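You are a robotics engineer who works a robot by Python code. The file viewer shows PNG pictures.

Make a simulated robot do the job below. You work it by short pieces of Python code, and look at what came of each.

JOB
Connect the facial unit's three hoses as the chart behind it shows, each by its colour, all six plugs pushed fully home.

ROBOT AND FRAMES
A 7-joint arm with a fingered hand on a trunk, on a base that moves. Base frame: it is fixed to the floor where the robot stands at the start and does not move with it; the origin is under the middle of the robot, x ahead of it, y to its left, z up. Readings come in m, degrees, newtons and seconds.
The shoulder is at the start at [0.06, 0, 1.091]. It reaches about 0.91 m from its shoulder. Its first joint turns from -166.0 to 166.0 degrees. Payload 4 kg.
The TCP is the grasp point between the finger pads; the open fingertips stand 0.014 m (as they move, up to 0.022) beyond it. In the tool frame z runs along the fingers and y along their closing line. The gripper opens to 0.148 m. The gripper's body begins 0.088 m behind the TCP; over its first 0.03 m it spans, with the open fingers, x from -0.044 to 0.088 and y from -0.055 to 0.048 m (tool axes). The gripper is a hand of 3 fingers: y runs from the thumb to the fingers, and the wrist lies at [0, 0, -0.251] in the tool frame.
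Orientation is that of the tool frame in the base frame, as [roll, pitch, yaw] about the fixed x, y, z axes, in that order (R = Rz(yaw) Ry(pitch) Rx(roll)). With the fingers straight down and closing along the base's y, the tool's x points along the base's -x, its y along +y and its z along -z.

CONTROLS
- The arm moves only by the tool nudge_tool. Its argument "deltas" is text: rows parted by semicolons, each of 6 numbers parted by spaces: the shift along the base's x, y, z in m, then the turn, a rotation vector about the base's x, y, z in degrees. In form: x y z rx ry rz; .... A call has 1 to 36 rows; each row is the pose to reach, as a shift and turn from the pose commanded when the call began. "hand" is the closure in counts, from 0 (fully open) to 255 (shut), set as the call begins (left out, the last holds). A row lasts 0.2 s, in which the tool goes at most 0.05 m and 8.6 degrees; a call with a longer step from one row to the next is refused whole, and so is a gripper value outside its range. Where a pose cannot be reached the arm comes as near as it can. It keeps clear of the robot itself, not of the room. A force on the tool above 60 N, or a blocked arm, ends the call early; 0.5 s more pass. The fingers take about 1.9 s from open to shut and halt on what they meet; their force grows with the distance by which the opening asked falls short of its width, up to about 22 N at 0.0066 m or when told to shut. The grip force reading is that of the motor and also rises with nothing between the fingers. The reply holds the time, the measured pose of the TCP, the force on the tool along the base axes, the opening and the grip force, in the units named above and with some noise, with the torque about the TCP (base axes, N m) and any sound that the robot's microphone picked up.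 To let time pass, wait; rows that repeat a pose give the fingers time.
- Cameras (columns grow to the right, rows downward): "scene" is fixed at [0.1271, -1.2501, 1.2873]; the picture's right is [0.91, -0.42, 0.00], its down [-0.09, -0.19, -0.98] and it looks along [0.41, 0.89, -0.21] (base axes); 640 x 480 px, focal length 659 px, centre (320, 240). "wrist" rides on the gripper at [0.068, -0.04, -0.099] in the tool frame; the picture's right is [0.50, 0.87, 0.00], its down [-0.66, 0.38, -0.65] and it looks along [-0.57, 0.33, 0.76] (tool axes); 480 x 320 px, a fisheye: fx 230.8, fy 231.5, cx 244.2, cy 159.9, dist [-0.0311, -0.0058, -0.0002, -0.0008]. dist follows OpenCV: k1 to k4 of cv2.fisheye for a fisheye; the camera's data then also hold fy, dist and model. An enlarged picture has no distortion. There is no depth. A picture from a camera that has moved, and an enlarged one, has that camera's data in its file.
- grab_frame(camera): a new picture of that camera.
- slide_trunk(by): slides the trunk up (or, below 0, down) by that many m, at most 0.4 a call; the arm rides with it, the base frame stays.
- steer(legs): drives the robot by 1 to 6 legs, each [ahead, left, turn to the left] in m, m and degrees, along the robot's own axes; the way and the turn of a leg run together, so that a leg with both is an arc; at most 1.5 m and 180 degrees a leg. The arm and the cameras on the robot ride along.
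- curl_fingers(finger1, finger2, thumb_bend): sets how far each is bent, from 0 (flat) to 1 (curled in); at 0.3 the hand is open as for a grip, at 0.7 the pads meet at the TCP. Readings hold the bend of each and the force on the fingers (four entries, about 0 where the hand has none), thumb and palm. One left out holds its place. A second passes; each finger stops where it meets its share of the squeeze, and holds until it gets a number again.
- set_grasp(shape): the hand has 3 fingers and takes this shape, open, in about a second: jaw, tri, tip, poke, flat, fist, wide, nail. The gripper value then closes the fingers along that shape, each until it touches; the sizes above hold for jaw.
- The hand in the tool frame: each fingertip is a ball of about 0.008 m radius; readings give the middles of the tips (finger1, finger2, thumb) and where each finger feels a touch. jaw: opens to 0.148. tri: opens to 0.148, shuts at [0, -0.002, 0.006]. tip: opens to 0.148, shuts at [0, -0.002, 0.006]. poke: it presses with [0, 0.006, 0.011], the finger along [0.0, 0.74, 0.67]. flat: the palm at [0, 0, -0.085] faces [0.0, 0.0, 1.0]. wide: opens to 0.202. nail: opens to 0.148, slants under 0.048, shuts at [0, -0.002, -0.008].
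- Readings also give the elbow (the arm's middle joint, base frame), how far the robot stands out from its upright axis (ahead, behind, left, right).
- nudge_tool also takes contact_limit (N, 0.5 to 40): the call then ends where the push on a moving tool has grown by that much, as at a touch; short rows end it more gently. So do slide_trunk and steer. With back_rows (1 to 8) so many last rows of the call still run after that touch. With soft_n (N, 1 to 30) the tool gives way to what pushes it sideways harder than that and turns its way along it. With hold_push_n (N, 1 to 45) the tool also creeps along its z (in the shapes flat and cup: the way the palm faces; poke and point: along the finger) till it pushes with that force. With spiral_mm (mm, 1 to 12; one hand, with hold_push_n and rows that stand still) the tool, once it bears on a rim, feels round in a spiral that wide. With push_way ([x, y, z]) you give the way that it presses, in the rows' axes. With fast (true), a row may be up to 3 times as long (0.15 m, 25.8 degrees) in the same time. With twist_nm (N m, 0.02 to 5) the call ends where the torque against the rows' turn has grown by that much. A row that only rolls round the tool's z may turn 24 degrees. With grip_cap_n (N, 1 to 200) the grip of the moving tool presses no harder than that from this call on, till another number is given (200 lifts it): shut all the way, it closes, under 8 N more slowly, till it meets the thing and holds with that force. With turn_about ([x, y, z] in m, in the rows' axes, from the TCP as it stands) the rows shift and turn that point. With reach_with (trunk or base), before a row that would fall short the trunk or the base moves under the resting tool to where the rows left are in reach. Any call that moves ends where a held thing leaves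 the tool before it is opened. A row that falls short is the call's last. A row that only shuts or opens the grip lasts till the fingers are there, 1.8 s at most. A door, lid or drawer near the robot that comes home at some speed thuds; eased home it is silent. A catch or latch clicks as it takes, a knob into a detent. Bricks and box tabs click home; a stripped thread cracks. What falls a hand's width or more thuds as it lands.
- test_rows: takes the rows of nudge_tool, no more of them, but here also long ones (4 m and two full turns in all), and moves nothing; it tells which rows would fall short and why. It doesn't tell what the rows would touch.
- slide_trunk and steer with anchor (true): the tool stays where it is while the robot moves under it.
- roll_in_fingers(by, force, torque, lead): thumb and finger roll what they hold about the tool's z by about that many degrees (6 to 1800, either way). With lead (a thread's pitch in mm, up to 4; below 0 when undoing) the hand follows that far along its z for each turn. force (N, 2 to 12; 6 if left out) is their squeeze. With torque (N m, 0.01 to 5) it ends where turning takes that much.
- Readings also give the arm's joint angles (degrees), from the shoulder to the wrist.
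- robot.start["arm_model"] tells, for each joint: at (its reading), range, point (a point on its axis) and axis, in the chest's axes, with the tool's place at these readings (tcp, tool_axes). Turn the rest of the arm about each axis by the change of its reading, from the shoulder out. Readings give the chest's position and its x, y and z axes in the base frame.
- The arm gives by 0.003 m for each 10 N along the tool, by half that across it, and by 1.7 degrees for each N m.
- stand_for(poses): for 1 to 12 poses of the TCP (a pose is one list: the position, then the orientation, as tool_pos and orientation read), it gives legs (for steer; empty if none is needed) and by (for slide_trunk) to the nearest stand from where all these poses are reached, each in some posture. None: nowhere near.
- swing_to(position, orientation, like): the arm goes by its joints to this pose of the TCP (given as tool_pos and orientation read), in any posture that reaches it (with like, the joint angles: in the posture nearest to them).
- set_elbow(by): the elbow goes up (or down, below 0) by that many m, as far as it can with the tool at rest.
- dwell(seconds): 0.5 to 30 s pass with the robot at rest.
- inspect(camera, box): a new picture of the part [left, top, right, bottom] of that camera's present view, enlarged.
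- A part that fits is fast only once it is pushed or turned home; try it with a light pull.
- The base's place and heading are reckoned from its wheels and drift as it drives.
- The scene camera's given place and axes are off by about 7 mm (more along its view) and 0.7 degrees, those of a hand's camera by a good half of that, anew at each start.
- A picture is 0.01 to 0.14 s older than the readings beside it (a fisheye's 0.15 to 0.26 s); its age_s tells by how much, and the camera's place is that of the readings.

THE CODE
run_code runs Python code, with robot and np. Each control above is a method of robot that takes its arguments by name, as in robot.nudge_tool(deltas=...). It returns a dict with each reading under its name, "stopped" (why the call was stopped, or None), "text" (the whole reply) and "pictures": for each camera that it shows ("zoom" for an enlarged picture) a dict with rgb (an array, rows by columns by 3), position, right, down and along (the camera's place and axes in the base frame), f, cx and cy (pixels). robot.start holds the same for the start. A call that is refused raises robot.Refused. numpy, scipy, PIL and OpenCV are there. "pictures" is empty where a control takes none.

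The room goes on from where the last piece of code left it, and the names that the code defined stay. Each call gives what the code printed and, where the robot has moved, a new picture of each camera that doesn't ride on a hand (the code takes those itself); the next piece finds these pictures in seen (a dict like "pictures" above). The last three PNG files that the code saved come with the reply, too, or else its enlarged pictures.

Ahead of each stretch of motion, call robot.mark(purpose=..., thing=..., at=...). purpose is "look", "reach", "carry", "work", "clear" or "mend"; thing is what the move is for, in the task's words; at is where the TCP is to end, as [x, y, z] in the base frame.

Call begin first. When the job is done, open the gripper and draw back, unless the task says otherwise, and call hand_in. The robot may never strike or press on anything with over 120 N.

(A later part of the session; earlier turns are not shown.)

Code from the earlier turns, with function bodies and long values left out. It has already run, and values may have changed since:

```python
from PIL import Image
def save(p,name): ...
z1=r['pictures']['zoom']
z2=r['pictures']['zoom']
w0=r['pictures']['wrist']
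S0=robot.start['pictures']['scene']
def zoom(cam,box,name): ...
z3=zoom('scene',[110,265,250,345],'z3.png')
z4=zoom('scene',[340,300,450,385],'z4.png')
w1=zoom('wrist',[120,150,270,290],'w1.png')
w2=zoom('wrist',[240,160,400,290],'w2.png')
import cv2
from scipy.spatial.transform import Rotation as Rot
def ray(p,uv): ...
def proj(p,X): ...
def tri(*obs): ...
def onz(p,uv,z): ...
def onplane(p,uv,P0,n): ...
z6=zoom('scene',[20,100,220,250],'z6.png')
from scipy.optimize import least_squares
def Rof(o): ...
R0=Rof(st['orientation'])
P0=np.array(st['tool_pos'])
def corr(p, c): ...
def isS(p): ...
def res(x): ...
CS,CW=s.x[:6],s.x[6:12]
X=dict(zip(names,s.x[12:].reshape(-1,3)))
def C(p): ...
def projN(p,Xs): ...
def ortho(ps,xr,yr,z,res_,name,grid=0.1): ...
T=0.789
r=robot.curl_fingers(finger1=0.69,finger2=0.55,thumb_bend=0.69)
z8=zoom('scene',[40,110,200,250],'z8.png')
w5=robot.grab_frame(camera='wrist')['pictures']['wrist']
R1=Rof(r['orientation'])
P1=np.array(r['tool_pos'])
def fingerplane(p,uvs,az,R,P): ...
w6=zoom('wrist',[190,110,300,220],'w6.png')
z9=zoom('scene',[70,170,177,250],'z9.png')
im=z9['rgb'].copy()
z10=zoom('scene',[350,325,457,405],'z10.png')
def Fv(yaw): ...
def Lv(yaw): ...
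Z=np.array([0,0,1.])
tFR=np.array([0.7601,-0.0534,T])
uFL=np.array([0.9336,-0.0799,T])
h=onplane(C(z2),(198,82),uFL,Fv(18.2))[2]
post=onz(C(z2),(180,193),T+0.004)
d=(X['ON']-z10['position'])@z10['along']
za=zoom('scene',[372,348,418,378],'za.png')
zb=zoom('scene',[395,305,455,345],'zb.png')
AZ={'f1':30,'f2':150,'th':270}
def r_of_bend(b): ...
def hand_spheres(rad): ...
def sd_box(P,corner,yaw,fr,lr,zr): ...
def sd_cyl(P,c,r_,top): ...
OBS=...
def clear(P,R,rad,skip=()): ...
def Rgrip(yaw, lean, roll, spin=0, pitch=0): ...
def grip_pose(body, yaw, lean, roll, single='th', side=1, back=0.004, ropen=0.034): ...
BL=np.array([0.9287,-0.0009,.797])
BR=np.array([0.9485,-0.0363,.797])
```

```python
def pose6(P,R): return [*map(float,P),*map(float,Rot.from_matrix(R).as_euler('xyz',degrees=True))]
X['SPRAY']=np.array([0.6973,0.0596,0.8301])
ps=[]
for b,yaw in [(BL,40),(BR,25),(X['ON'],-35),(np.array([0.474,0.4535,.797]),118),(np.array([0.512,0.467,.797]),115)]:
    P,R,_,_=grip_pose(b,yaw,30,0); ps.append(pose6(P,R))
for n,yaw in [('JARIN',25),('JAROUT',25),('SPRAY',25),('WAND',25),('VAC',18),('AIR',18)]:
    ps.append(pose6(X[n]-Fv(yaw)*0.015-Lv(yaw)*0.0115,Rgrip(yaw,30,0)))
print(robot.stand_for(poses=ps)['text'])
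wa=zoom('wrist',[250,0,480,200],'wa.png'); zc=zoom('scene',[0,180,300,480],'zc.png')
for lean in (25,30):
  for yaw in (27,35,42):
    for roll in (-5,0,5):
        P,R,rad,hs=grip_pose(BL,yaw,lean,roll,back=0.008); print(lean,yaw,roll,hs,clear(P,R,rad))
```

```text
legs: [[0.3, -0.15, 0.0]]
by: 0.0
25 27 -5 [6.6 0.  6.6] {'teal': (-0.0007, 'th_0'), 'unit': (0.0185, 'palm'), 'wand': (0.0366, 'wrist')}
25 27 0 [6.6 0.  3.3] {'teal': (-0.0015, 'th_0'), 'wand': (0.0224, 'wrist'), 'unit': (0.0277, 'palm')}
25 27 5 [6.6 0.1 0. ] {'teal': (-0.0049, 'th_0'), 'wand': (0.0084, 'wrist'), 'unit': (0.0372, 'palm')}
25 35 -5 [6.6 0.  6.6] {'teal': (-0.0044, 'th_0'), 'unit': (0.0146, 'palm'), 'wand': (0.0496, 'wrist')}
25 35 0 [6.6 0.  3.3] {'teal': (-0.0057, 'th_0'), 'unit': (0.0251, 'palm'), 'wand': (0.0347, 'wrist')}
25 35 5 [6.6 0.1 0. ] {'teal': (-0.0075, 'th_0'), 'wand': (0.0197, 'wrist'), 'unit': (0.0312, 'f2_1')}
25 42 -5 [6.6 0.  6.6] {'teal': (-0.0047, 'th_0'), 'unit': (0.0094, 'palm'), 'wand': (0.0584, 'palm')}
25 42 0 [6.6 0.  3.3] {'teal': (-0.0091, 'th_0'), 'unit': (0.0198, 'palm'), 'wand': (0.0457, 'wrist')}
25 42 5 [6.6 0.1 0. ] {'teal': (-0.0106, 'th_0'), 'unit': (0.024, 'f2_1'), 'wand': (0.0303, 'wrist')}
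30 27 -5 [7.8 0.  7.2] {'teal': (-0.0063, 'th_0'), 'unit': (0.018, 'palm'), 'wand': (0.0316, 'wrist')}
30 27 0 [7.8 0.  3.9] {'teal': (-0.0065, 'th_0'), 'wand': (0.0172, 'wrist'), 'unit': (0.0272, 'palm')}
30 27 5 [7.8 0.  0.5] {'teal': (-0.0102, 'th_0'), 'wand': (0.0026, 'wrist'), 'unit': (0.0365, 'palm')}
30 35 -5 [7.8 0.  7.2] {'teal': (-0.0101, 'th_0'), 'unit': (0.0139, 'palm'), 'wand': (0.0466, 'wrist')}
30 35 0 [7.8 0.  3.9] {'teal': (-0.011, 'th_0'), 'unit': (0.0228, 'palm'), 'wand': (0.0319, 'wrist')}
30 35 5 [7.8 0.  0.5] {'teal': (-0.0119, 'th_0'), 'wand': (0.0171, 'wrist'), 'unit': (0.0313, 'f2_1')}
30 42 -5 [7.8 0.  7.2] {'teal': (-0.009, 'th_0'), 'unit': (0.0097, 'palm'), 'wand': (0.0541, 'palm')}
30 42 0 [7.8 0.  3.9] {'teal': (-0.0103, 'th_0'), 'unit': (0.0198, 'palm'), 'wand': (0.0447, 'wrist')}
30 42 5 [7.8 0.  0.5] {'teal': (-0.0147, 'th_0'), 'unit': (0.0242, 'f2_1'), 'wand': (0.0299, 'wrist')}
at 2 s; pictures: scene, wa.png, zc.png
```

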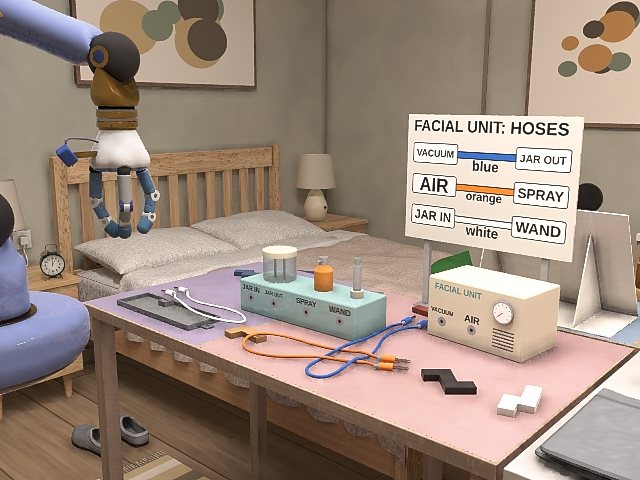

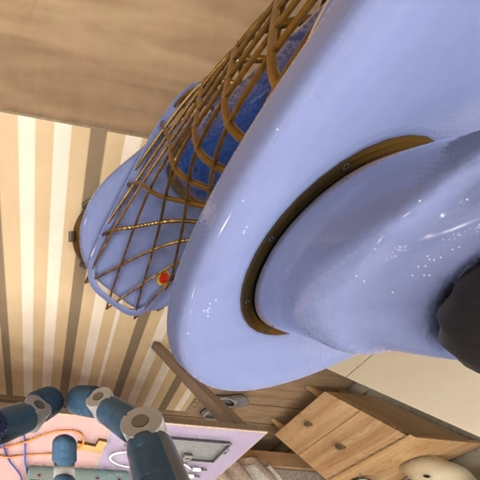

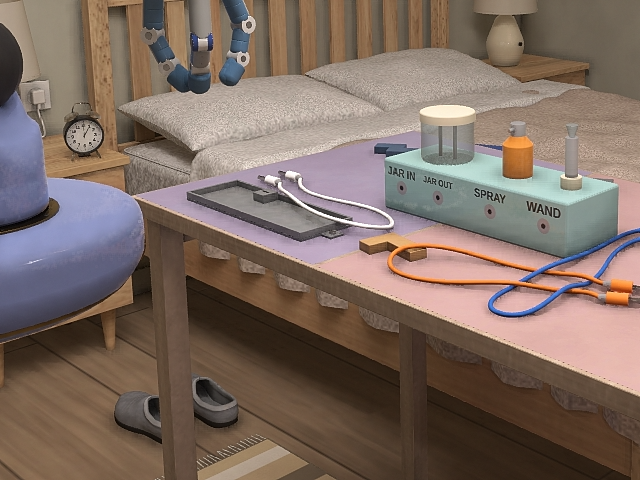

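```python
nT=Fv(23.4)
for z_ in (0.80,0.85,0.90):
    pts=[onz(C(wa),uv,z_) for uv in [(320,10),(250,130),(190,255),(168,330),(178,370),(210,388),(290,382),(345,358)]]
    print(z_,[tuple(np.round(p[:2],3)) for p in pts],max(p@nT for p in pts))
print('base',[np.round(onz(C(wa),uv,0.25),3) for uv in [(85,215),(90,280),(135,316),(190,88)]])
print('table leg',onz(C(zc),(168,222),0.75),onz(C(zc),(412,330),0.75))
def rows_txt(poses,Pc,Rc):
    return '; '.join(' '.join('%.5f'%v for v in [*(P-Pc),*Rot.from_matrix(R@Rc.T).as_rotvec(degrees=True)]) for P,R in poses)
for base in [(0.16,-0.13),(0.18,-0.17),(0.14,-0.12)]:
    sh=np.array([*base,0]); out=[]
    for p in (ps[0],ps[1],ps[4],ps[10]):
        t=robot.test_rows(deltas=rows_txt([(np.array(p[:3])-sh,Rof(p[3:]))],P1,R1)); out.append(t['text'])
    print(base,out)
```

```text
0.8 [(np.float64(-0.078), np.float64(-0.119)), (np.float64(-0.007), np.float64(-0.107)), (np.float64(0.105), np.float64(-0.069)), (np.float64(0.201), np.float64(-0.008)), (np.float64(0.249), np.float64(0.081)), (np.float64(0.242), np.float64(0.188)), (np.float64(0.137), np.float64(0.338)), (np.float64(0.049), np.float64(0.372))] 0.2968242598248883
0.85 [(np.float64(-0.044), np.float64(-0.135)), (np.float64(0.019), np.float64(-0.125)), (np.float64(0.117), np.float64(-0.092)), (np.float64(0.201), np.float64(-0.038)), (np.float64(0.243), np.float64(0.04)), (np.float64(0.237), np.float64(0.134)), (np.float64(0.145), np.float64(0.265)), (np.float64(0.068), np.float64(0.295))] 0.27074369057951286
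0.9 [(np.float64(-0.009), np.float64(-0.151)), (np.float64(0.045), np.float64(-0.142)), (np.float64(0.129), np.float64(-0.114)), (np.float64(0.201), np.float64(-0.068)), (np.float64(0.237), np.float64(-0.001)), (np.float64(0.232), np.float64(0.08)), (np.float64(0.153), np.float64(0.192)), (np.float64(0.087), np.float64(0.218))] 0.2446631213341374
base [array([ 0.083, -0.225,  0.25 ]), array([ 0.224, -0.104,  0.25 ]), array([0.232, 0.146, 0.25 ]), array([-0.247, -0.117,  0.25 ])]
table leg [0.3046 0.4472 0.75  ] [ 0.5225 -0.1053  0.75  ]
(0.16, -0.13) ['every row is in reach\nfingertips at the last pose, as now bent (base frame): [[0.782, 0.12, 0.807], [0.764, 0.088, 0.787], [0.766, 0.126, 0.802]]', 'every row is in reach\nfingertips at the last pose, as now bent (base frame): [[0.798, 0.081, 0.807], [0.773, 0.055, 0.787], [0.785, 0.092, 0.802]]', 'every row is in reach\nfingertips at the last pose, as now bent (base frame): [[0.365, 0.608, 0.807], [0.391, 0.582, 0.787], [0.355, 0.595, 0.802]]', 'every row is in reach\nfingertips at the last pose, as now bent (base frame): [[0.806, -0.077, 0.829], [0.777, -0.1, 0.809], [0.794, -0.065, 0.824]]']
(0.18, -0.17) ['every row is in reach\nfingertips at the last pose, as now bent (base frame): [[0.762, 0.16, 0.807], [0.744, 0.128, 0.787], [0.746, 0.166, 0.802]]', 'every row is in reach\nfingertips at the last pose, as now bent (base frame): [[0.778, 0.121, 0.807], [0.753, 0.095, 0.787], [0.765, 0.132, 0.802]]', 'every row is in reach\nfingertips at the last pose, as now bent (base frame): [[0.345, 0.648, 0.807], [0.371, 0.622, 0.787], [0.335, 0.635, 0.802]]', 'every row is in reach\nfingertips at the last pose, as now bent (base frame): [[0.786, -0.037, 0.829], [0.757, -0.06, 0.809], [0.774, -0.025, 0.824]]']
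(0.14, -0.12) ['every row is in reach\nfingertips at the last pose, as now bent (base frame): [[0.802, 0.11, 0.807], [0.784, 0.078, 0.787], [0.786, 0.116, 0.802]]', 'every row is in reach\nfingertips at the last pose, as now bent (base frame): [[0.818, 0.071, 0.807], [0.793, 0.045, 0.787], [0.805, 0.082, 0.802]]', 'every row is in reach\nfingertips at the last pose, as now bent (base frame): [[0.385, 0.598, 0.807], [0.411, 0.572, 0.787], [0.375, 0.585, 0.802]]', 'every row is in reach\nfingertips at the last pose, as now bent (base frame): [[0.826, -0.087, 0.829], [0.797, -0.11, 0.809], [0.814, -0.075, 0.824]]']
at 2 s; pictures: scene
```

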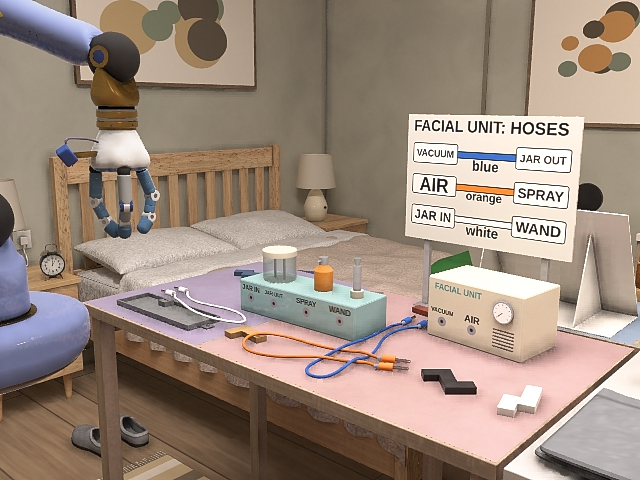

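```python
robot.mark(purpose='reach',thing='blue hose plug',at=[0.93,0.0,0.80])
r=robot.steer(legs=[[0.16,-0.155,0]]); print(r['text'], list(r['pictures']))
r=robot.curl_fingers(finger1=0.695,finger2=0.695,thumb_bend=0.555); print(r['text'])
LOG=[]
def state(r):
    global Pm,Rm,last
    last=r; Pm=np.array(r['tool_pos']); Rm=Rof(r['orientation'])
state(r)
w7=zoom('wrist',[120,100,340,320],'w7.png')
zd=zoom('scene',[200,150,360,270],'zd.png')
```

```text
t: 4.0
tool_pos: [0.4272, -0.368, 1.1059]
orientation: [180.0, 0.1, 179.7]
contact_force: [0.2, 0.3, 0.4]
torque: [0.0, -0.01, 0.02]
finger_gap: 0.0019
gripper_force: 0.1
shape: fingers
bend: [0.69, 0.55, 0.69]
finger forces: [0.0, 0.1, 0.0, 0.0, 0.1, 0.1]
fingertips: [[0.0087, 0.0053, 0.0058], [-0.0301, 0.0183, 0.0069], [0.0004, -0.0105, 0.0056]]
joint angles: [32.9, -9.6, -10.8, 119.9, -1.9, 69.6, -132.8]
elbow: [0.196, -0.1523, 1.428]
trunk travel left (down, up): [-0.526, 0.064]
robot x, y, heading: [0.1583, -0.1552, -0.2]
stands out: [0.336, 0.332, 0.33, 0.308]
chest position: [0.1587, -0.1568, 1.0971]
chest axes: [[1.0, -0.0048, -0.0001], [0.0048, 1.0, 0.0003], [0.0001, -0.0003, 1.0]] []
t: 5.1
tool_pos: [0.4266, -0.3664, 1.1098]
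orientation: [180.0, 0.1, 179.7]
contact_force: [0.4, 0.2, -0.3]
mean force: [-0.04, 0.0, 0.07]
torque: [-0.01, 0.03, 0.01]
finger_gap: 0.0263
gripper_force: 0.0
shape: fingers
bend: [0.69, 0.67, 0.55]
finger forces: [0.1, 0.1, 0.0, 0.0, 0.1, 0.0]
fingertips: [[0.0087, 0.0053, 0.0058], [-0.0109, 0.0069, 0.0069], [-0.0003, -0.0348, 0.0058]]
joint angles: [32.9, -9.8, -10.8, 119.2, -1.9, 70.4, -132.8]
elbow: [0.1967, -0.1508, 1.4282]
trunk travel left (down, up): [-0.526, 0.064]
robot x, y, heading: [0.1579, -0.1548, -0.2]
stands out: [0.323, 0.332, 0.331, 0.309]
chest position: [0.1576, -0.1553, 1.0973]
chest axes: [[1.0, -0.0048, 0.0], [0.0048, 1.0, 0.0], [0.0, 0.0, 1.0]]
at 5 s; pictures: scene, w7.png, zd.png
```

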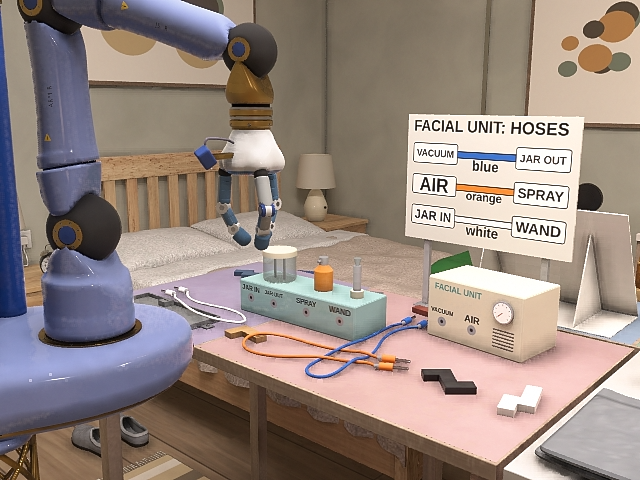

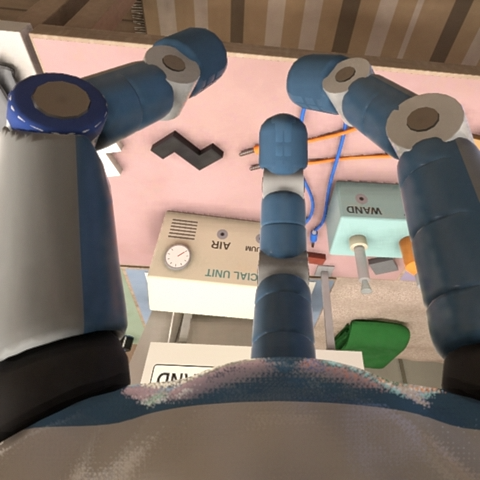

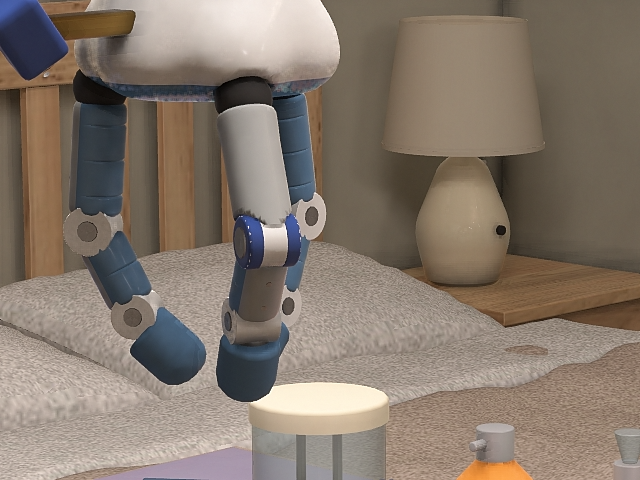

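```python
from scipy.spatial.transform import Slerp
from scipy.interpolate import CubicSpline, PchipInterpolator
def wz(Xw,name=None,size=80,cam='wrist'):
    base=robot.grab_frame(camera=cam)['pictures'][cam]
    uv=proj(C(base),Xw); H,W=base['rgb'].shape[:2]
    sx,sy=(size,size) if cam=='wrist' else (size,size*3//4)
    l=int(np.clip(round(uv[0]-sx/2),0,W-sx)); t=int(np.clip(round(uv[1]-sy/2),0,H-sy))
    p=robot.inspect(camera=cam,box=[l,t,l+sx,t+sy])['pictures']['zoom']; p['P']=Pm.copy(); p['R']=Rm.copy()
    if name: save(p,name)
    return p
def sheet(ims,name,cols=3,scale=1):
    ims=[i['rgb'] if isinstance(i,dict) else i for i in ims]
    h=max(i.shape[0] for i in ims); w=max(i.shape[1] for i in ims); rows=(len(ims)+cols-1)//cols
    out=np.zeros((rows*h,min(cols,len(ims))*w,3),np.uint8)
    for k,i in enumerate(ims): out[k//cols*h:k//cols*h+i.shape[0],k%cols*w:k%cols*w+i.shape[1]]=i
    if scale!=1: out=cv2.resize(out,None,fx=scale,fy=scale,interpolation=cv2.INTER_AREA)
    Image.fromarray(out).save(name)
def path(wps,step=0.035,ang=7.0,P0_=None,R0_=None,nmin=3):
    Ps=[Pm if P0_ is None else P0_]+[np.array(w[0],float) for w in wps]; Rs=[Rm if R0_ is None else R0_]+[w[1] for w in wps]
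    c=[max(np.linalg.norm(Ps[i+1]-Ps[i])/step,np.degrees(Rot.from_matrix(Rs[i+1]@Rs[i].T).magnitude())/ang,1e-3) for i in range(len(wps))]
    s=np.r_[0,np.cumsum(c)]; sl=Slerp(s,Rot.from_matrix(np.array(Rs))); f=PchipInterpolator(s,np.array(Ps)) if len(wps)>1 else (lambda t:Ps[0]+(Ps[1]-Ps[0])*t/s[-1])
    n=max(nmin,int(np.ceil(s[-1]))+2); w=np.ones(n); w[0]=0.45; w[-1]=0.35
    if n>4: w[1]=0.85; w[-2]=0.75
    ts=np.minimum(np.cumsum(w)/w.sum()*s[-1],s[-1])
    return [(np.array(f(t)),sl(t).as_matrix()) for t in ts]
def rad_now():
    t=np.array(last['fingertips']); return {k:float(np.hypot(*t[i,:2])) for i,k in enumerate(AZ)}
def check(poses,rad=None):
    rad=rad or rad_now(); cs=[list(clear(P,R,rad).items())[0] for P,R in poses]; i=int(np.argmin([c[1][0] for c in cs])); return len(poses),i,cs[i]
def brief(r):
    print({k:r[k] for k in ('t','stopped','tool_pos','orientation','contact_force','torque','bend','finger forces','fingertips','joint angles') if k in r})
    ex=[l for l in r['text'].split('\n') if l.split(':')[0] not in ('t','tool_pos','orientation','contact_force','torque','finger_gap','gripper_force','shape','bend','finger forces','fingertips','joint angles','elbow','trunk travel left (down, up)','robot x, y, heading','stands out','chest position','chest axes')]
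    if ex: print(ex)
def run(poses,**kw):
    r=robot.nudge_tool(deltas=rows_txt(poses,Pm,Rm),**kw); state(r); brief(r); LOG.append(r); return r
V1={n:wz(X[n]) for n in ('WAND','AIR','ON')}
V1['BR']=wz(BR)
sheet(list(V1.values()),'v1.png',2)
for p in V1.values(): print(p['position'],Rm.T@(p['position']-Pm),p['age_s'])
Ra=Rgrip(27,22,0)
pp=path([((0.56,-0.29,1.08),Rgrip(100,10,0)),((0.70,-0.19,1.0),Ra)],ang=7.8); print(check(pp)); print(robot.test_rows(deltas=rows_txt(pp,Pm,Rm))['text'])
```

```text
[ 0.3592 -0.4076  1.2109] [ 0.067  -0.0416 -0.1012] 0.196
[ 0.3592 -0.4076  1.2109] [ 0.067  -0.0416 -0.1012] 0.196
[ 0.3592 -0.4076  1.2109] [ 0.067  -0.0416 -0.1012] 0.196
[ 0.3592 -0.4076  1.2109] [ 0.067  -0.0416 -0.1012] 0.196
(22, 21, ('teal', (0.1734, 'th_tip')))
every row is in reach
fingertips at the last pose, as now bent (base frame): [[0.712, -0.191, 0.998], [0.697, -0.201, 0.99], [0.687, -0.159, 0.995]]
at 5 s; pictures: scene, v1.png
```

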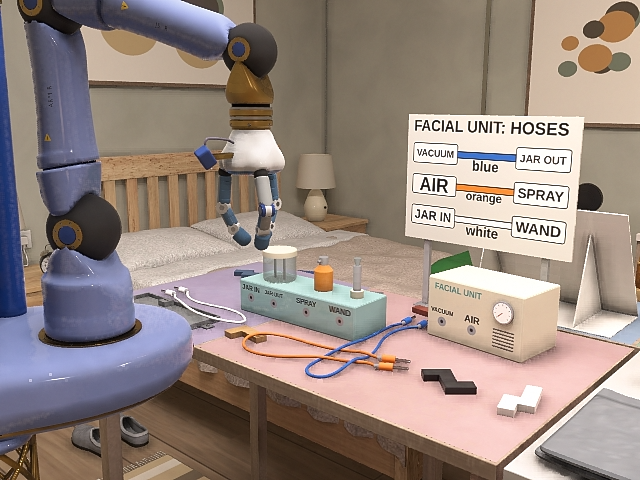

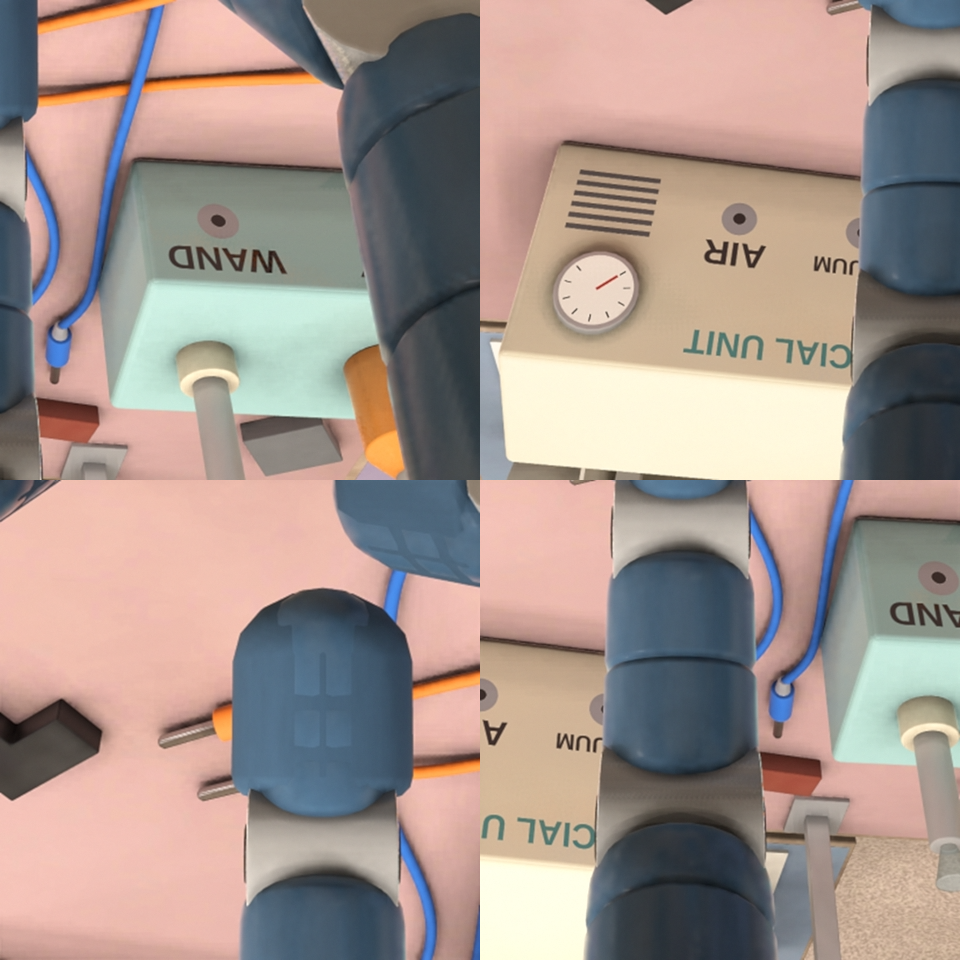

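```python
robot.mark(purpose='reach',thing='blue hose plug',at=[0.70,-0.19,1.0])
r=run(pp)
f2=robot.grab_frame(camera='wrist')['pictures']['wrist']; save(f2,'f2.png')
print(f2['position'],Rm.T@(f2['position']-Pm))
V2={n:wz(X[n]) for n in ('JAROUT','SPRAY','WAND','VAC','AIR')}
V2['BL']=wz((BL+BR)/2)
sheet(list(V2.values()),'v2.png',3)
```

```text
{'t': 10.0, 'stopped': None, 'tool_pos': [0.6999, -0.1912, 0.9993], 'orientation': [-180.0, -22.4, 27.0], 'contact_force': [-0.4, -0.5, 0.0], 'torque': [-0.01, -0.03, -0.03], 'bend': [0.69, 0.69, 0.55], 'finger forces': [0.0, 0.1, 0.0, 0.0, 0.1, 0.0], 'fingertips': [[0.0087, 0.0053, 0.0058], [-0.0087, 0.0048, 0.0056], [-0.0003, -0.0358, 0.0068]], 'joint angles': [8.7, 16.8, -2.6, 112.7, 25.4, 35.3, 32.8]}
["joints allow a turn about the tool's z of: [150.0, -280.0]"]
[ 0.7056 -0.1451  1.1173] [ 0.069  -0.0385 -0.0992]
at 10 s; pictures: scene, f2.png, v2.png
```

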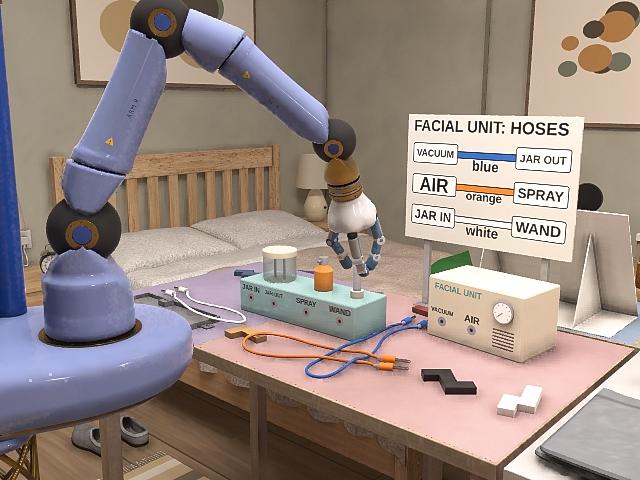

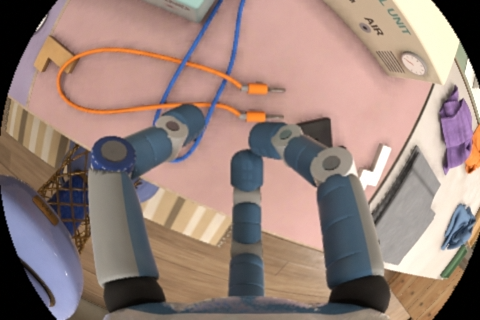

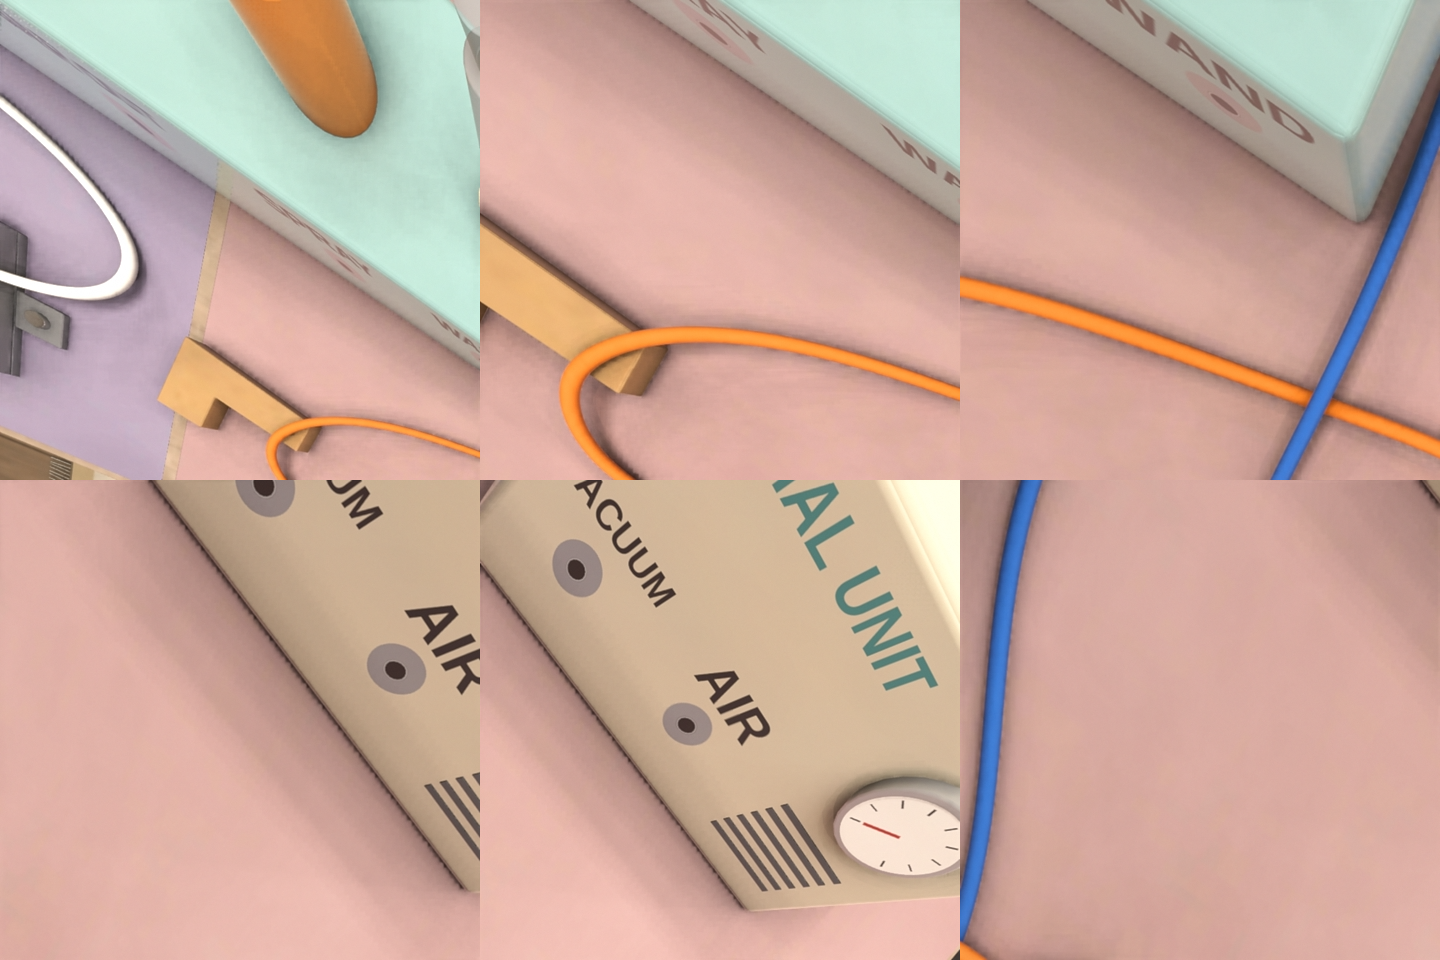

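```python
V2['O']=wz((X['ON']+X['OF'])/2)
V2['tips']=wz(Pm+Rm@np.array([0,-0.012,0.0]),size=120)
sheet([V2['O'],V2['tips']],'v2b.png',2)
ze=wz(Pm+np.array([0,0,0.03]),'ze.png',size=108,cam='scene')
def hole(p,uv0,win=22):
    g=p['rgb'].astype(float).mean(2); u0,v0=int(uv0[0]),int(uv0[1])
    y0,x0=max(0,v0-win),max(0,u0-win); sub=cv2.GaussianBlur(g,(0,0),0.8)[y0:v0+win,x0:u0+win]
    lo=sub[max(0,v0-y0-2):v0-y0+3,max(0,u0-x0-2):u0-x0+3].mean(); ring=np.percentile(sub,45)
    n,lab=cv2.connectedComponents((sub<(lo+ring)/2).astype(np.uint8)); m=lab==lab[v0-y0,u0-x0]
    ys,xs=np.nonzero(m); return np.array([xs.mean()+x0,ys.mean()+y0]),m.sum()
SP={n:wz(X[n],size=108,cam='scene') for n in ('JAROUT','SPRAY','VAC')}
sheet(list(SP.values()),'sp.png',2)
```

```text
at 10 s; pictures: v2b.png, ze.png, sp.png
```

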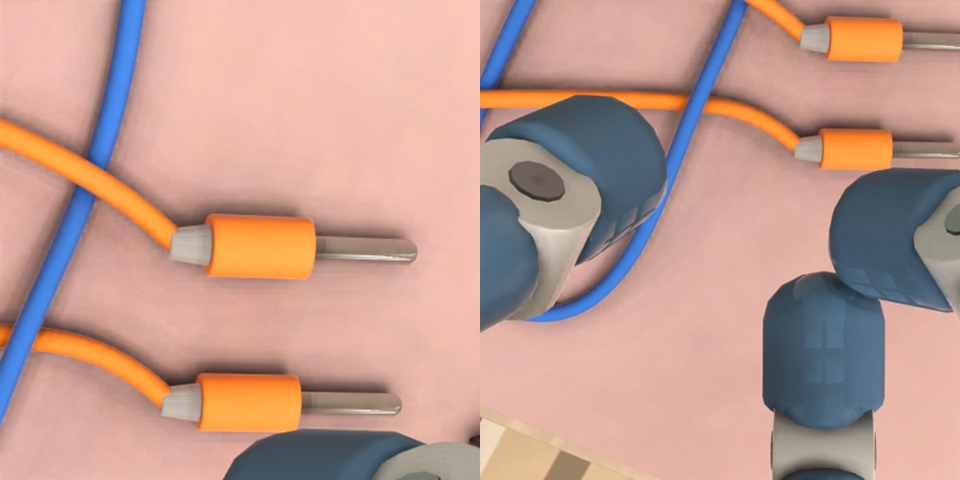

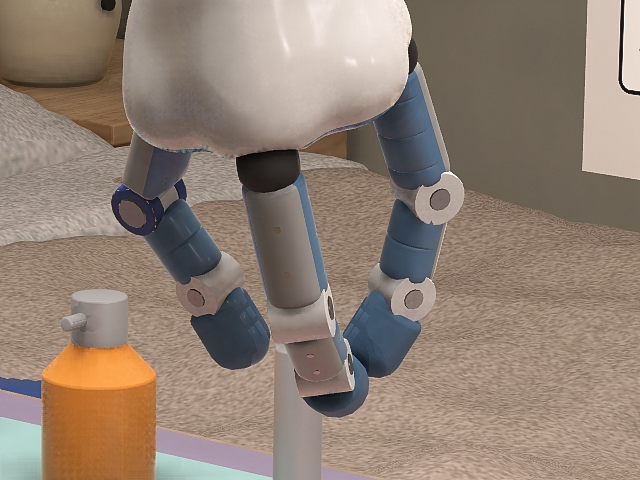

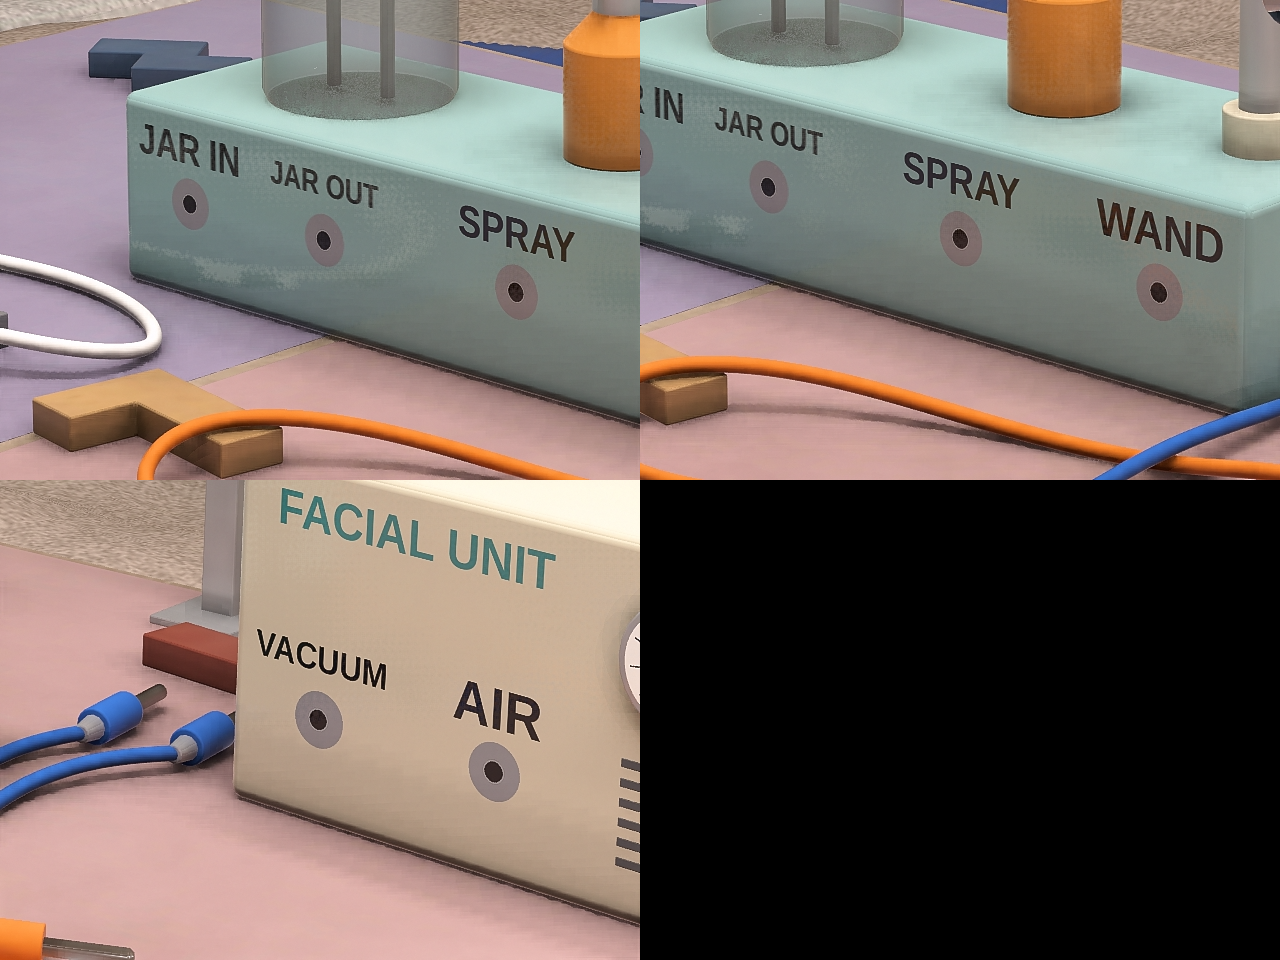

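```python
CAMT=np.array([0.068,-0.04,-0.099])
def camaxes(p): 
    A=np.array([p['right'],p['down'],p['along']],float).T; U,_,Vt=np.linalg.svd(A); return U@Vt
CAMR=R0.T@camaxes(w0)
Rn=Rot.from_matrix(np.array([R0.T@camaxes(w0),R1.T@camaxes(w5),V1['AIR']['R'].T@camaxes(V1['AIR']),V2['O']['R'].T@camaxes(V2['O'])]))
CAMR=Rn.mean().as_matrix(); print((Rn*Rn.mean().inv()).as_rotvec(degrees=True))
def toolpose_from_cam(p):
    R=camaxes(p)@CAMR.T; return np.array(p['position'])-R@CAMT,R
for p,P in [(w0,P0),(w5,P1),(V1['AIR'],V1['AIR']['P']),(V2['O'],V2['O']['P'])]: print(toolpose_from_cam(p)[0]-P)
OB={} # name -> list of (pic,uv,sigma px,group)
def add(n,p,uv,s=1.0,g=1): OB.setdefault(n,[]).append((p,np.array(uv,float),s,g))
for n,p,uv in [('JARIN',SP['JAROUT'],(189,203)),('JAROUT',SP['JAROUT'],(323,240)),('SPRAY',SP['JAROUT'],(516,292)),('WAND',SP['SPRAY'],(519,292)),('VAC',SP['VAC'],(318,240)),('AIR',SP['VAC'],(493,291)),
   ('WAND',V1['WAND'],(218,220)),('AIR',V1['AIR'],(259,218)),('WAND',V2['WAND'],(264,103)),('VAC',V2['AIR'],(96,89)),('AIR',V2['AIR'],(206,245))]:
    h,a=hole(p,uv); add(n,p,h,0.7); print(n,uv,h,a)
add('SPRAY',V2['SPRAY'],(238,40),3); add('JAROUT',V2['JAROUT'],(142,122),3)
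for n,p,uv in [('JARIN',w2,(151,194)),('JAROUT',w2,(97,192)),('WAND',w1,(339,210)),('VAC',w1,(209,267)),('AIR',w1,(148,260)),('ONt',w1,(149,144)),('OFt',w1,(172,164)),('screw',w2,(175,109))]: add(n,p,uv,1.0,0)
for n,p,uv in [('ONt',z10,(351,262)),('OFt',z10,(363,218)),('ONt',V1['ON'],(159,262)),('OFt',V1['ON'],(198,316)),('ONt',V2['O'],(401,405)),('OFt',V2['O'],(416,253)),
   ('ON',z10,(215,251)),('OF',z10,(231,204)),('ON',V2['O'],(249,403)),('OF',V2['O'],(262,247)),('screw',z3,(448,331)),('screw',V2['JAROUT'],(34,319)),
   ('BLt',zb,(220,150)),('BLt',V1['WAND'],(54,382)),('tcorner',V2['WAND'],(400,221)),('tcorner',z1,(474,397)),('tcorner',V1['WAND'],(134,159)),('ucorner',V2['AIR'],(267,430)),('ucorner',z2,(562,434)),('ucorner',V1['AIR'],(83,142))]: add(n,p,uv,2.0)
# finger pins: (pic, uv, azimuth, joint, side, wrist pic giving the pose, group)
FP=[(z8,(227,316),30,0,-1,w5,0),(z8,(264,384),30,1,-1,w5,0),(zd,(88,232),30,0,-1,w7,1),(zd,(132,317),30,1,-1,w7,1),(ze,(440,199),30,0,1,V2['O'],1),(ze,(413,299),30,1,1,V2['O'],1),
    (w6,(414,109),30,1,-1,w6,1),(w6,(124,151),270,1,1,w6,1),(w7,(345,74),30,1,-1,w7,1),(w7,(423,119),30,0,-1,w7,1)]
def drift(X_,d):
    c,s_=np.cos(d[2]),np.sin(d[2]); return np.array([c*X_[0]-s_*X_[1]+d[0],s_*X_[0]+c*X_[1]+d[1],X_[2]])
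def key(p): return tuple(np.round(p['position'],4))
def BA():
    global CS,CW,X,DR,PIN
    names=[n for n in OB if len({key(o[0]) for o in OB[n]})>1]
    keys=sorted({key(o[0]) for n in names for o in OB[n] if not isS(o[0])})
    def res(x):
        cs,cw,d,pin=x[:6],x[6:12],x[12:15],x[15:21].reshape(2,3); k=21+6*len(keys); pe=dict(zip(keys,x[21:k].reshape(-1,6))); Xs=dict(zip(names,x[k:].reshape(-1,3))); r=[]
        for n in names:
            for p,uv,s_,g in OB[n]:
                if isS(p): r+=list((proj(corr(p,cs),Xs[n])-uv)/s_)
                else: r+=list((proj(corr(p,cw+pe[key(p)]),drift(Xs[n],d) if g==0 else Xs[n])-uv)/s_)
        for p,uv,az,j,sd,pw,g in FP:
            P,R=toolpose_from_cam(pw); Xw=P+R@(Fv(az)*pin[j,0]+Z*pin[j,1]+Lv(az)*sd*pin[j,2])
            if isS(p): r+=list((proj(corr(p,cs),drift(Xw,-d) if g==0 else Xw)-uv)/2.5)
            else: r+=list((proj(corr(p,cw),Xw)-uv)/2.0)
        r+=list(cs/np.array([.006,.006,.01,.008,.008,.008]))+list(cw/np.array([.0025,.0025,.004,.004,.004,.004]))+list(d/np.array([.004,.004,.005]))
        for kk in keys: r+=list(pe[kk]/np.array([.0005]*3+[.001]*3))
        r+=[(Xs[a][2]-Xs['WAND'][2])/.0003 for a in ('JARIN','JAROUT','SPRAY')]+[(Xs['VAC'][2]-Xs['AIR'][2])/.0003,(Xs['ON'][2]-Xs['OF'][2])/.001,(Xs['tcorner'][2]-Xs['ucorner'][2])/.001]
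        e=Xs['JARIN']-Xs['WAND']; nn=np.cross(e,Z); nn/=np.linalg.norm(nn); r+=[((Xs[a]-Xs['WAND'])@nn)/.0003 for a in ('JAROUT','SPRAY')]
        return np.array(r)
    x0=np.r_[CS,CW,0,0,0,.039,-.038,.011,.024,-.008,.01,np.zeros(6*len(keys)),np.concatenate([tri(*[(C(o[0]),o[1]) for o in OB[n]])[0] for n in names])]
    s=least_squares(res,x0,x_scale=0.001,loss='soft_l1',f_scale=2); x=s.x; CS,CW,DR,PIN=x[:6],x[6:12],x[12:15],x[15:21]; k=21+6*len(keys)
    X.update(dict(zip(names,x[k:].reshape(-1,3)))); sd=np.sqrt(np.diag(np.linalg.inv(s.jac.T@s.jac)))
    print('CS',CS,'CW',CW,'sd',sd[6:12],'drift',DR,'pins',PIN,'rms',np.sqrt((s.fun**2).mean()),np.abs(s.fun).max())
    for n,e in zip(names,sd[k:].reshape(-1,3)): print(n,X[n],e)
BA()
```

```text
[[-0.0502  0.0056 -0.0466]
 [-0.1487 -0.0378 -0.0482]
 [ 0.1242  0.118   0.0674]
 [ 0.0747 -0.0858  0.0274]]
[-0.0012 -0.0006  0.0017]
[0.0002 0.0011 0.0016]
[ 0.0008 -0.0019  0.002 ]
[ 0.0012 -0.0009  0.0005]
JARIN (189, 203) [189.1919 203.9186] 172
JAROUT (323, 240) [323.1746 239.8519] 189
SPRAY (516, 292) [515.3119 291.8211] 218
WAND (519, 292) [518.2798 292.0288] 243
VAC (318, 240) [317.6245 239.3794] 253
AIR (493, 291) [493.1263 291.4877] 285
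WAND (218, 220) [217.8359 220.3438] 128
AIR (259, 218) [259.     218.2202] 109
WAND (264, 103) [263.3871 103.6129] 155
VAC (96, 89) [95.9    89.1154] 260
AIR (206, 245) [205.9305 244.7968] 187
CS [ 0.0018 -0.0064  0.004   0.0092 -0.0067 -0.0068] CW [-0.0024 -0.0067 -0.0005  0.0032 -0.0061 -0.0044] sd [0.0002 0.0023 0.0026 0.0017 0.0014 0.0028] drift [-0.0015  0.0009  0.0005] pins [ 0.0405 -0.0354  0.0133  0.0254 -0.005   0.0113] rms 1.7328653444167994 19.47501619605228
JARIN [0.6131 0.2022 0.8335] [0.0018 0.0029 0.0037]
JAROUT [0.6455 0.1348 0.8335] [0.0017 0.0024 0.0037]
SPRAY [0.6887 0.0444 0.8335] [0.0015 0.0019 0.0037]
WAND [ 0.7296 -0.0405  0.8335] [0.0015 0.0014 0.0037]
VAC [ 0.9305 -0.1289  0.8333] [0.0022 0.0011 0.0035]
AIR [ 0.9539 -0.2007  0.8335] [0.0023 0.001  0.0035]
ONt [ 0.7694 -0.2559  0.8012] [0.0015 0.0007 0.0037]
OFt [ 0.7936 -0.2245  0.8003] [0.0016 0.0008 0.0037]
screw [0.4916 0.1459 0.798 ] [0.0017 0.0028 0.004 ]
ON [ 0.7355 -0.23    0.8013] [0.0014 0.0008 0.0038]
OF [ 0.7601 -0.1988  0.8015] [0.0015 0.0008 0.0038]
BLt [0.9556 0.0103 0.7983] [0.0033 0.0033 0.0038]
tcorner [ 0.7479 -0.0738  0.7953] [0.0016 0.0013 0.0037]
ucorner [ 0.9918 -0.3084  0.795 ] [0.0026 0.0012 0.0037]
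at 10 s; pictures: none, as the robot has not moved
```

```python
def resid():
    for n in OB:
        if n in X: print(n,[('S' if isS(p) else 'W')+str(np.round(proj(C(p),drift(X[n],DR) if g==0 else X[n])-uv,1)) for p,uv,s_,g in OB[n]])
    pin=PIN.reshape(2,3)
    for p,uv,az,j,sd,pw,g in FP:
        P,R=toolpose_from_cam(pw); Xw=P+R@(Fv(az)*pin[j,0]+Z*pin[j,1]+Lv(az)*sd*pin[j,2])
        print(isS(p),uv,np.round(proj(C(p),drift(Xw,-DR) if (g==0 and isS(p)) else Xw)-uv,1))
resid()
for i in range(4):
    a=robot.grab_frame(camera='wrist'); print(a['pictures']['wrist']['position'],a['pictures']['wrist']['along'],a['text'][:100])
```

```text
JARIN ['S[-0.1 -0.1]', 'W[-0.8 -0.2]']
JAROUT ['S[ 0.  -0.1]', 'W[-2.9  3.2]', 'W[-0.5 -0.8]']
SPRAY ['S[0.4 0.2]', 'W[-2.6 -3.6]']
WAND ['S[-0.8 -0.3]', 'W[ 2.6 -0.4]', 'W[1.7 0.3]', 'W[ 0.8 -0.1]']
VAC ['S[-0.1 -0.2]', 'W[0.7 0.7]', 'W[ 0.1 -0.3]']
AIR ['S[0.2 0.1]', 'W[ 2.  -0.1]', 'W[-0.   0.4]', 'W[-0.2  0.2]']
ONt ['W[-0.8  0.7]', 'S[-0.4  1.5]', 'W[3.  1.4]', 'W[0.5 0.7]']
OFt ['W[-0.7  0.9]', 'S[-0.7  1.1]', 'W[2.9 0.1]', 'W[1.  0.5]']
screw ['W[-1.2  0.5]', 'S[-0.3  2.2]', 'W[-1.5  0. ]']
ON ['S[ 0.4 -0.3]', 'W[0.3 0.5]']
OF ['S[ 1.6 -0.1]', 'W[-0.5  0.5]']
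BLt ['S[ 0.3 -0.4]', 'W[ 2.7 -1.6]']
tcorner ['W[0.2 0.6]', 'S[1.9 1.3]', 'W[3.3 0.4]']
ucorner ['W[-0.2 -0.2]', 'S[-0.9 -0.2]', 'W[0.2 0.2]']
True (227, 316) [-0.1  0.8]
True (264, 384) [1.9 0.3]
True (88, 232) [-0.5 -1.7]
True (132, 317) [ 1.  -1.4]
True (440, 199) [-0.5  1.6]
True (413, 299) [-0.3 -0.6]
False (414, 109) [-0.7  4.2]
False (124, 151) [ -0.8 -39. ]
False (345, 74) [0.5 1.3]
False (423, 119) [0.3 0.1]
[ 0.7056 -0.1451  1.1173] [-0.0621 -0.3981 -0.9152] taken
[ 0.7056 -0.1451  1.1173] [-0.0621 -0.3981 -0.9152] taken
[ 0.7056 -0.1451  1.1173] [-0.0621 -0.3981 -0.9152] taken
[ 0.7056 -0.1451  1.1173] [-0.0621 -0.3981 -0.9152] taken
at 10 s; pictures: none, as the robot has not moved
```

```python
FP=[f for f in FP if f[2]==30]
def BA(verbose=True):
    global CS,CW,X,DR,PIN,PE
    names=[n for n in OB if len({key(o[0]) for o in OB[n]})>1]
    keys=sorted({key(o[0]) for n in names for o in OB[n] if not isS(o[0])}|{key(f[5]) for f in FP})
    def res(x):
        cs,cw,d,pin=x[:6],x[6:12],x[12:15],x[15:21].reshape(2,3); k=21+6*len(keys); pe=dict(zip(keys,x[21:k].reshape(-1,6))); Xs=dict(zip(names,x[k:].reshape(-1,3))); r=[]
        for n in names:
            for p,uv,s_,g in OB[n]:
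                if isS(p): r+=list((proj(corr(p,cs),Xs[n])-uv)/s_)
                else: r+=list((proj(corr(p,cw+pe[key(p)]),drift(Xs[n],d) if g==0 else Xs[n])-uv)/s_)
        for p,uv,az,j,sd,pw,g in FP:
            q=corr(pw,pe[key(pw)]) if isS(p) else pw
            P,R=toolpose_from_cam(q); Xw=P+R@(Fv(az)*pin[j,0]+Z*pin[j,1]+Lv(az)*sd*pin[j,2])
            if isS(p): r+=list((proj(corr(p,cs),drift(Xw,-d) if g==0 else Xw)-uv)/1.5)
            else: r+=list((proj(corr(p,cw),Xw)-uv)/2.0)
        r+=list(cs/np.array([.005,.005,.01,.008,.008,.008]))+list(cw/np.array([.0022,.0022,.004,.004,.004,.004]))+list(d/np.array([.004,.004,.005]))
        for kk in keys: r+=list(pe[kk]/np.array([.0008]*3+[.0015]*3))
        r+=[(Xs[a][2]-Xs['WAND'][2])/.0003 for a in ('JARIN','JAROUT','SPRAY')]+[(Xs['VAC'][2]-Xs['AIR'][2])/.0003,(Xs['ON'][2]-Xs['OF'][2])/.001,(Xs['tcorner'][2]-Xs['ucorner'][2])/.001]
        e=Xs['JARIN']-Xs['WAND']; nn=np.cross(e,Z); nn/=np.linalg.norm(nn); r+=[((Xs[a]-Xs['WAND'])@nn)/.0003 for a in ('JAROUT','SPRAY')]
        r+=extra(Xs)
        return np.array(r)
    x0=np.r_[CS,CW,0,0,0,.039,-.038,.011,.024,-.008,.01,np.zeros(6*len(keys)),np.concatenate([tri(*[(C(o[0]),o[1]) for o in OB[n]])[0] for n in names])]
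    s=least_squares(res,x0,x_scale=0.001,loss='soft_l1',f_scale=2,max_nfev=25); x=s.x; CS,CW,DR,PIN=x[:6],x[6:12],x[12:15],x[15:21]; k=21+6*len(keys); PE=dict(zip(keys,x[21:k].reshape(-1,6)))
    X.update(dict(zip(names,x[k:].reshape(-1,3)))); sd=np.sqrt(np.diag(np.linalg.inv(s.jac.T@s.jac)))
    print('CS',CS,'CW',CW,'sd',sd[6:12],'drift',DR,'pins',PIN,'rms',np.sqrt((s.fun**2).mean()),np.abs(s.fun).max())
    if verbose:
        for n,e in zip(names,sd[k:].reshape(-1,3)): print(n,X[n],e)
def extra(Xs): return []
BA()
def C(p): return corr(p,CS if isS(p) else CW+PE.get(key(p),0))
def world():
    global T,tFR,uFL,yT,yU,post,OBS
    T=(X['ON'][2]+X['OF'][2])/2-0.008
    e=X['JARIN']-X['WAND']; yT=np.degrees(np.arctan2(e[1],e[0]))-90; e=X['VAC']-X['ucorner']; yU=np.degrees(np.arctan2(e[1],e[0]))-90
    tFR=onplane(C(z1),(477,276),X['WAND'],Fv(yT)); th=tFR[2]; uFL=onplane(C(z2),(198,82),X['VAC'],Fv(yU)); uh=uFL[2]
    dep=(onz(C(z1),(591,235),th)-tFR)@Fv(yT)
    wb,sb,jb=[onz(C(z1),uv,th) for uv in [(487,238),(368,210),(215,174)]]; post=onz(C(z2),(180,193),T+0.004)
    print('T',T,'yT',yT,'yU',yU,tFR,uFL,dep,wb,sb,jb)
    OBS={'teal':lambda P:sd_box(P,tFR,yT,(0,dep),(0,0.352),(0.7,th)),'unit':lambda P:sd_box(P,uFL,yU,(0,0.15),(-0.232,0),(0.7,uh)),
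     'wand':lambda P:sd_cyl(P,wb,0.012,th+0.098),'spray':lambda P:sd_cyl(P,sb,0.02,th+0.08),'jar':lambda P:sd_cyl(P,jb,0.038,th+0.081),
     'chart':lambda P:sd_box(P,post,23.4,(-0.005,0.02),(-0.38,0.07),(0.955,1.27)),'post':lambda P:sd_cyl(P,post,0.012,1.0)}
world()
BL=onz(C(z4),(388,116),T+0.008); BR=onz(C(z4),(476,135),T+0.008); print(BL,BR)
Ph=(BL+BR)/2-Fv(27)*0.018+Z*0.085+Lv(27)*0.002
pp=path([((0.82,-0.105,0.96),Ra),(Ph,Ra)]); print(Ph,check(pp))
```

```text
CS [-0.0013 -0.0046  0.0021  0.013  -0.0043 -0.0083] CW [ 0.0003 -0.0041 -0.0038  0.003  -0.0099 -0.0031] sd [0.0011 0.0021 0.0027 0.0018 0.0021 0.0028] drift [-0.0012  0.0005  0.0015] pins [ 0.0426 -0.0365  0.0092  0.0272 -0.0062  0.0087] rms 0.4974507451105622 2.4768564086233025
JARIN [0.614  0.2025 0.8374] [0.0019 0.0029 0.0038]
JAROUT [0.6462 0.1349 0.8374] [0.0017 0.0024 0.0038]
SPRAY [0.6891 0.044  0.8374] [0.0016 0.0019 0.0038]
WAND [ 0.7298 -0.0413  0.8374] [0.0015 0.0015 0.0037]
VAC [ 0.9301 -0.1305  0.8379] [0.0022 0.0014 0.0038]
AIR [ 0.9533 -0.2023  0.8379] [0.0023 0.0013 0.0038]
ONt [ 0.7691 -0.2571  0.8051] [0.0015 0.001  0.0038]
OFt [ 0.7933 -0.2257  0.8043] [0.0017 0.001  0.0038]
screw [0.492  0.1465 0.8021] [0.0018 0.0028 0.004 ]
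ON [ 0.7352 -0.2312  0.805 ] [0.0014 0.0011 0.0038]
OF [ 0.7599 -0.2     0.8053] [0.0015 0.0011 0.0038]
BLt [0.9547 0.0073 0.8038] [0.0032 0.0034 0.0042]
tcorner [ 0.748  -0.0749  0.7994] [0.0017 0.0015 0.0039]
ucorner [ 0.991  -0.31    0.7992] [0.0026 0.0015 0.0039]
T 0.7971472568252294 yT 25.417011161349805 yU 18.757310612580696 [ 0.7464 -0.0763  0.8759] [ 0.9182 -0.0955  0.9322] 0.11489690746321497 [ 0.7884 -0.0092  0.8759] [0.7472 0.0774 0.8759] [0.689  0.1999 0.8759]
[ 0.9181 -0.0131  0.8051] [ 0.9379 -0.0477  0.8051]
[ 0.9111 -0.0368  0.8901] (11, 6, ('wand', (0.0152, 'th_1')))
at 10 s; pictures: none, as the robot has not moved
```

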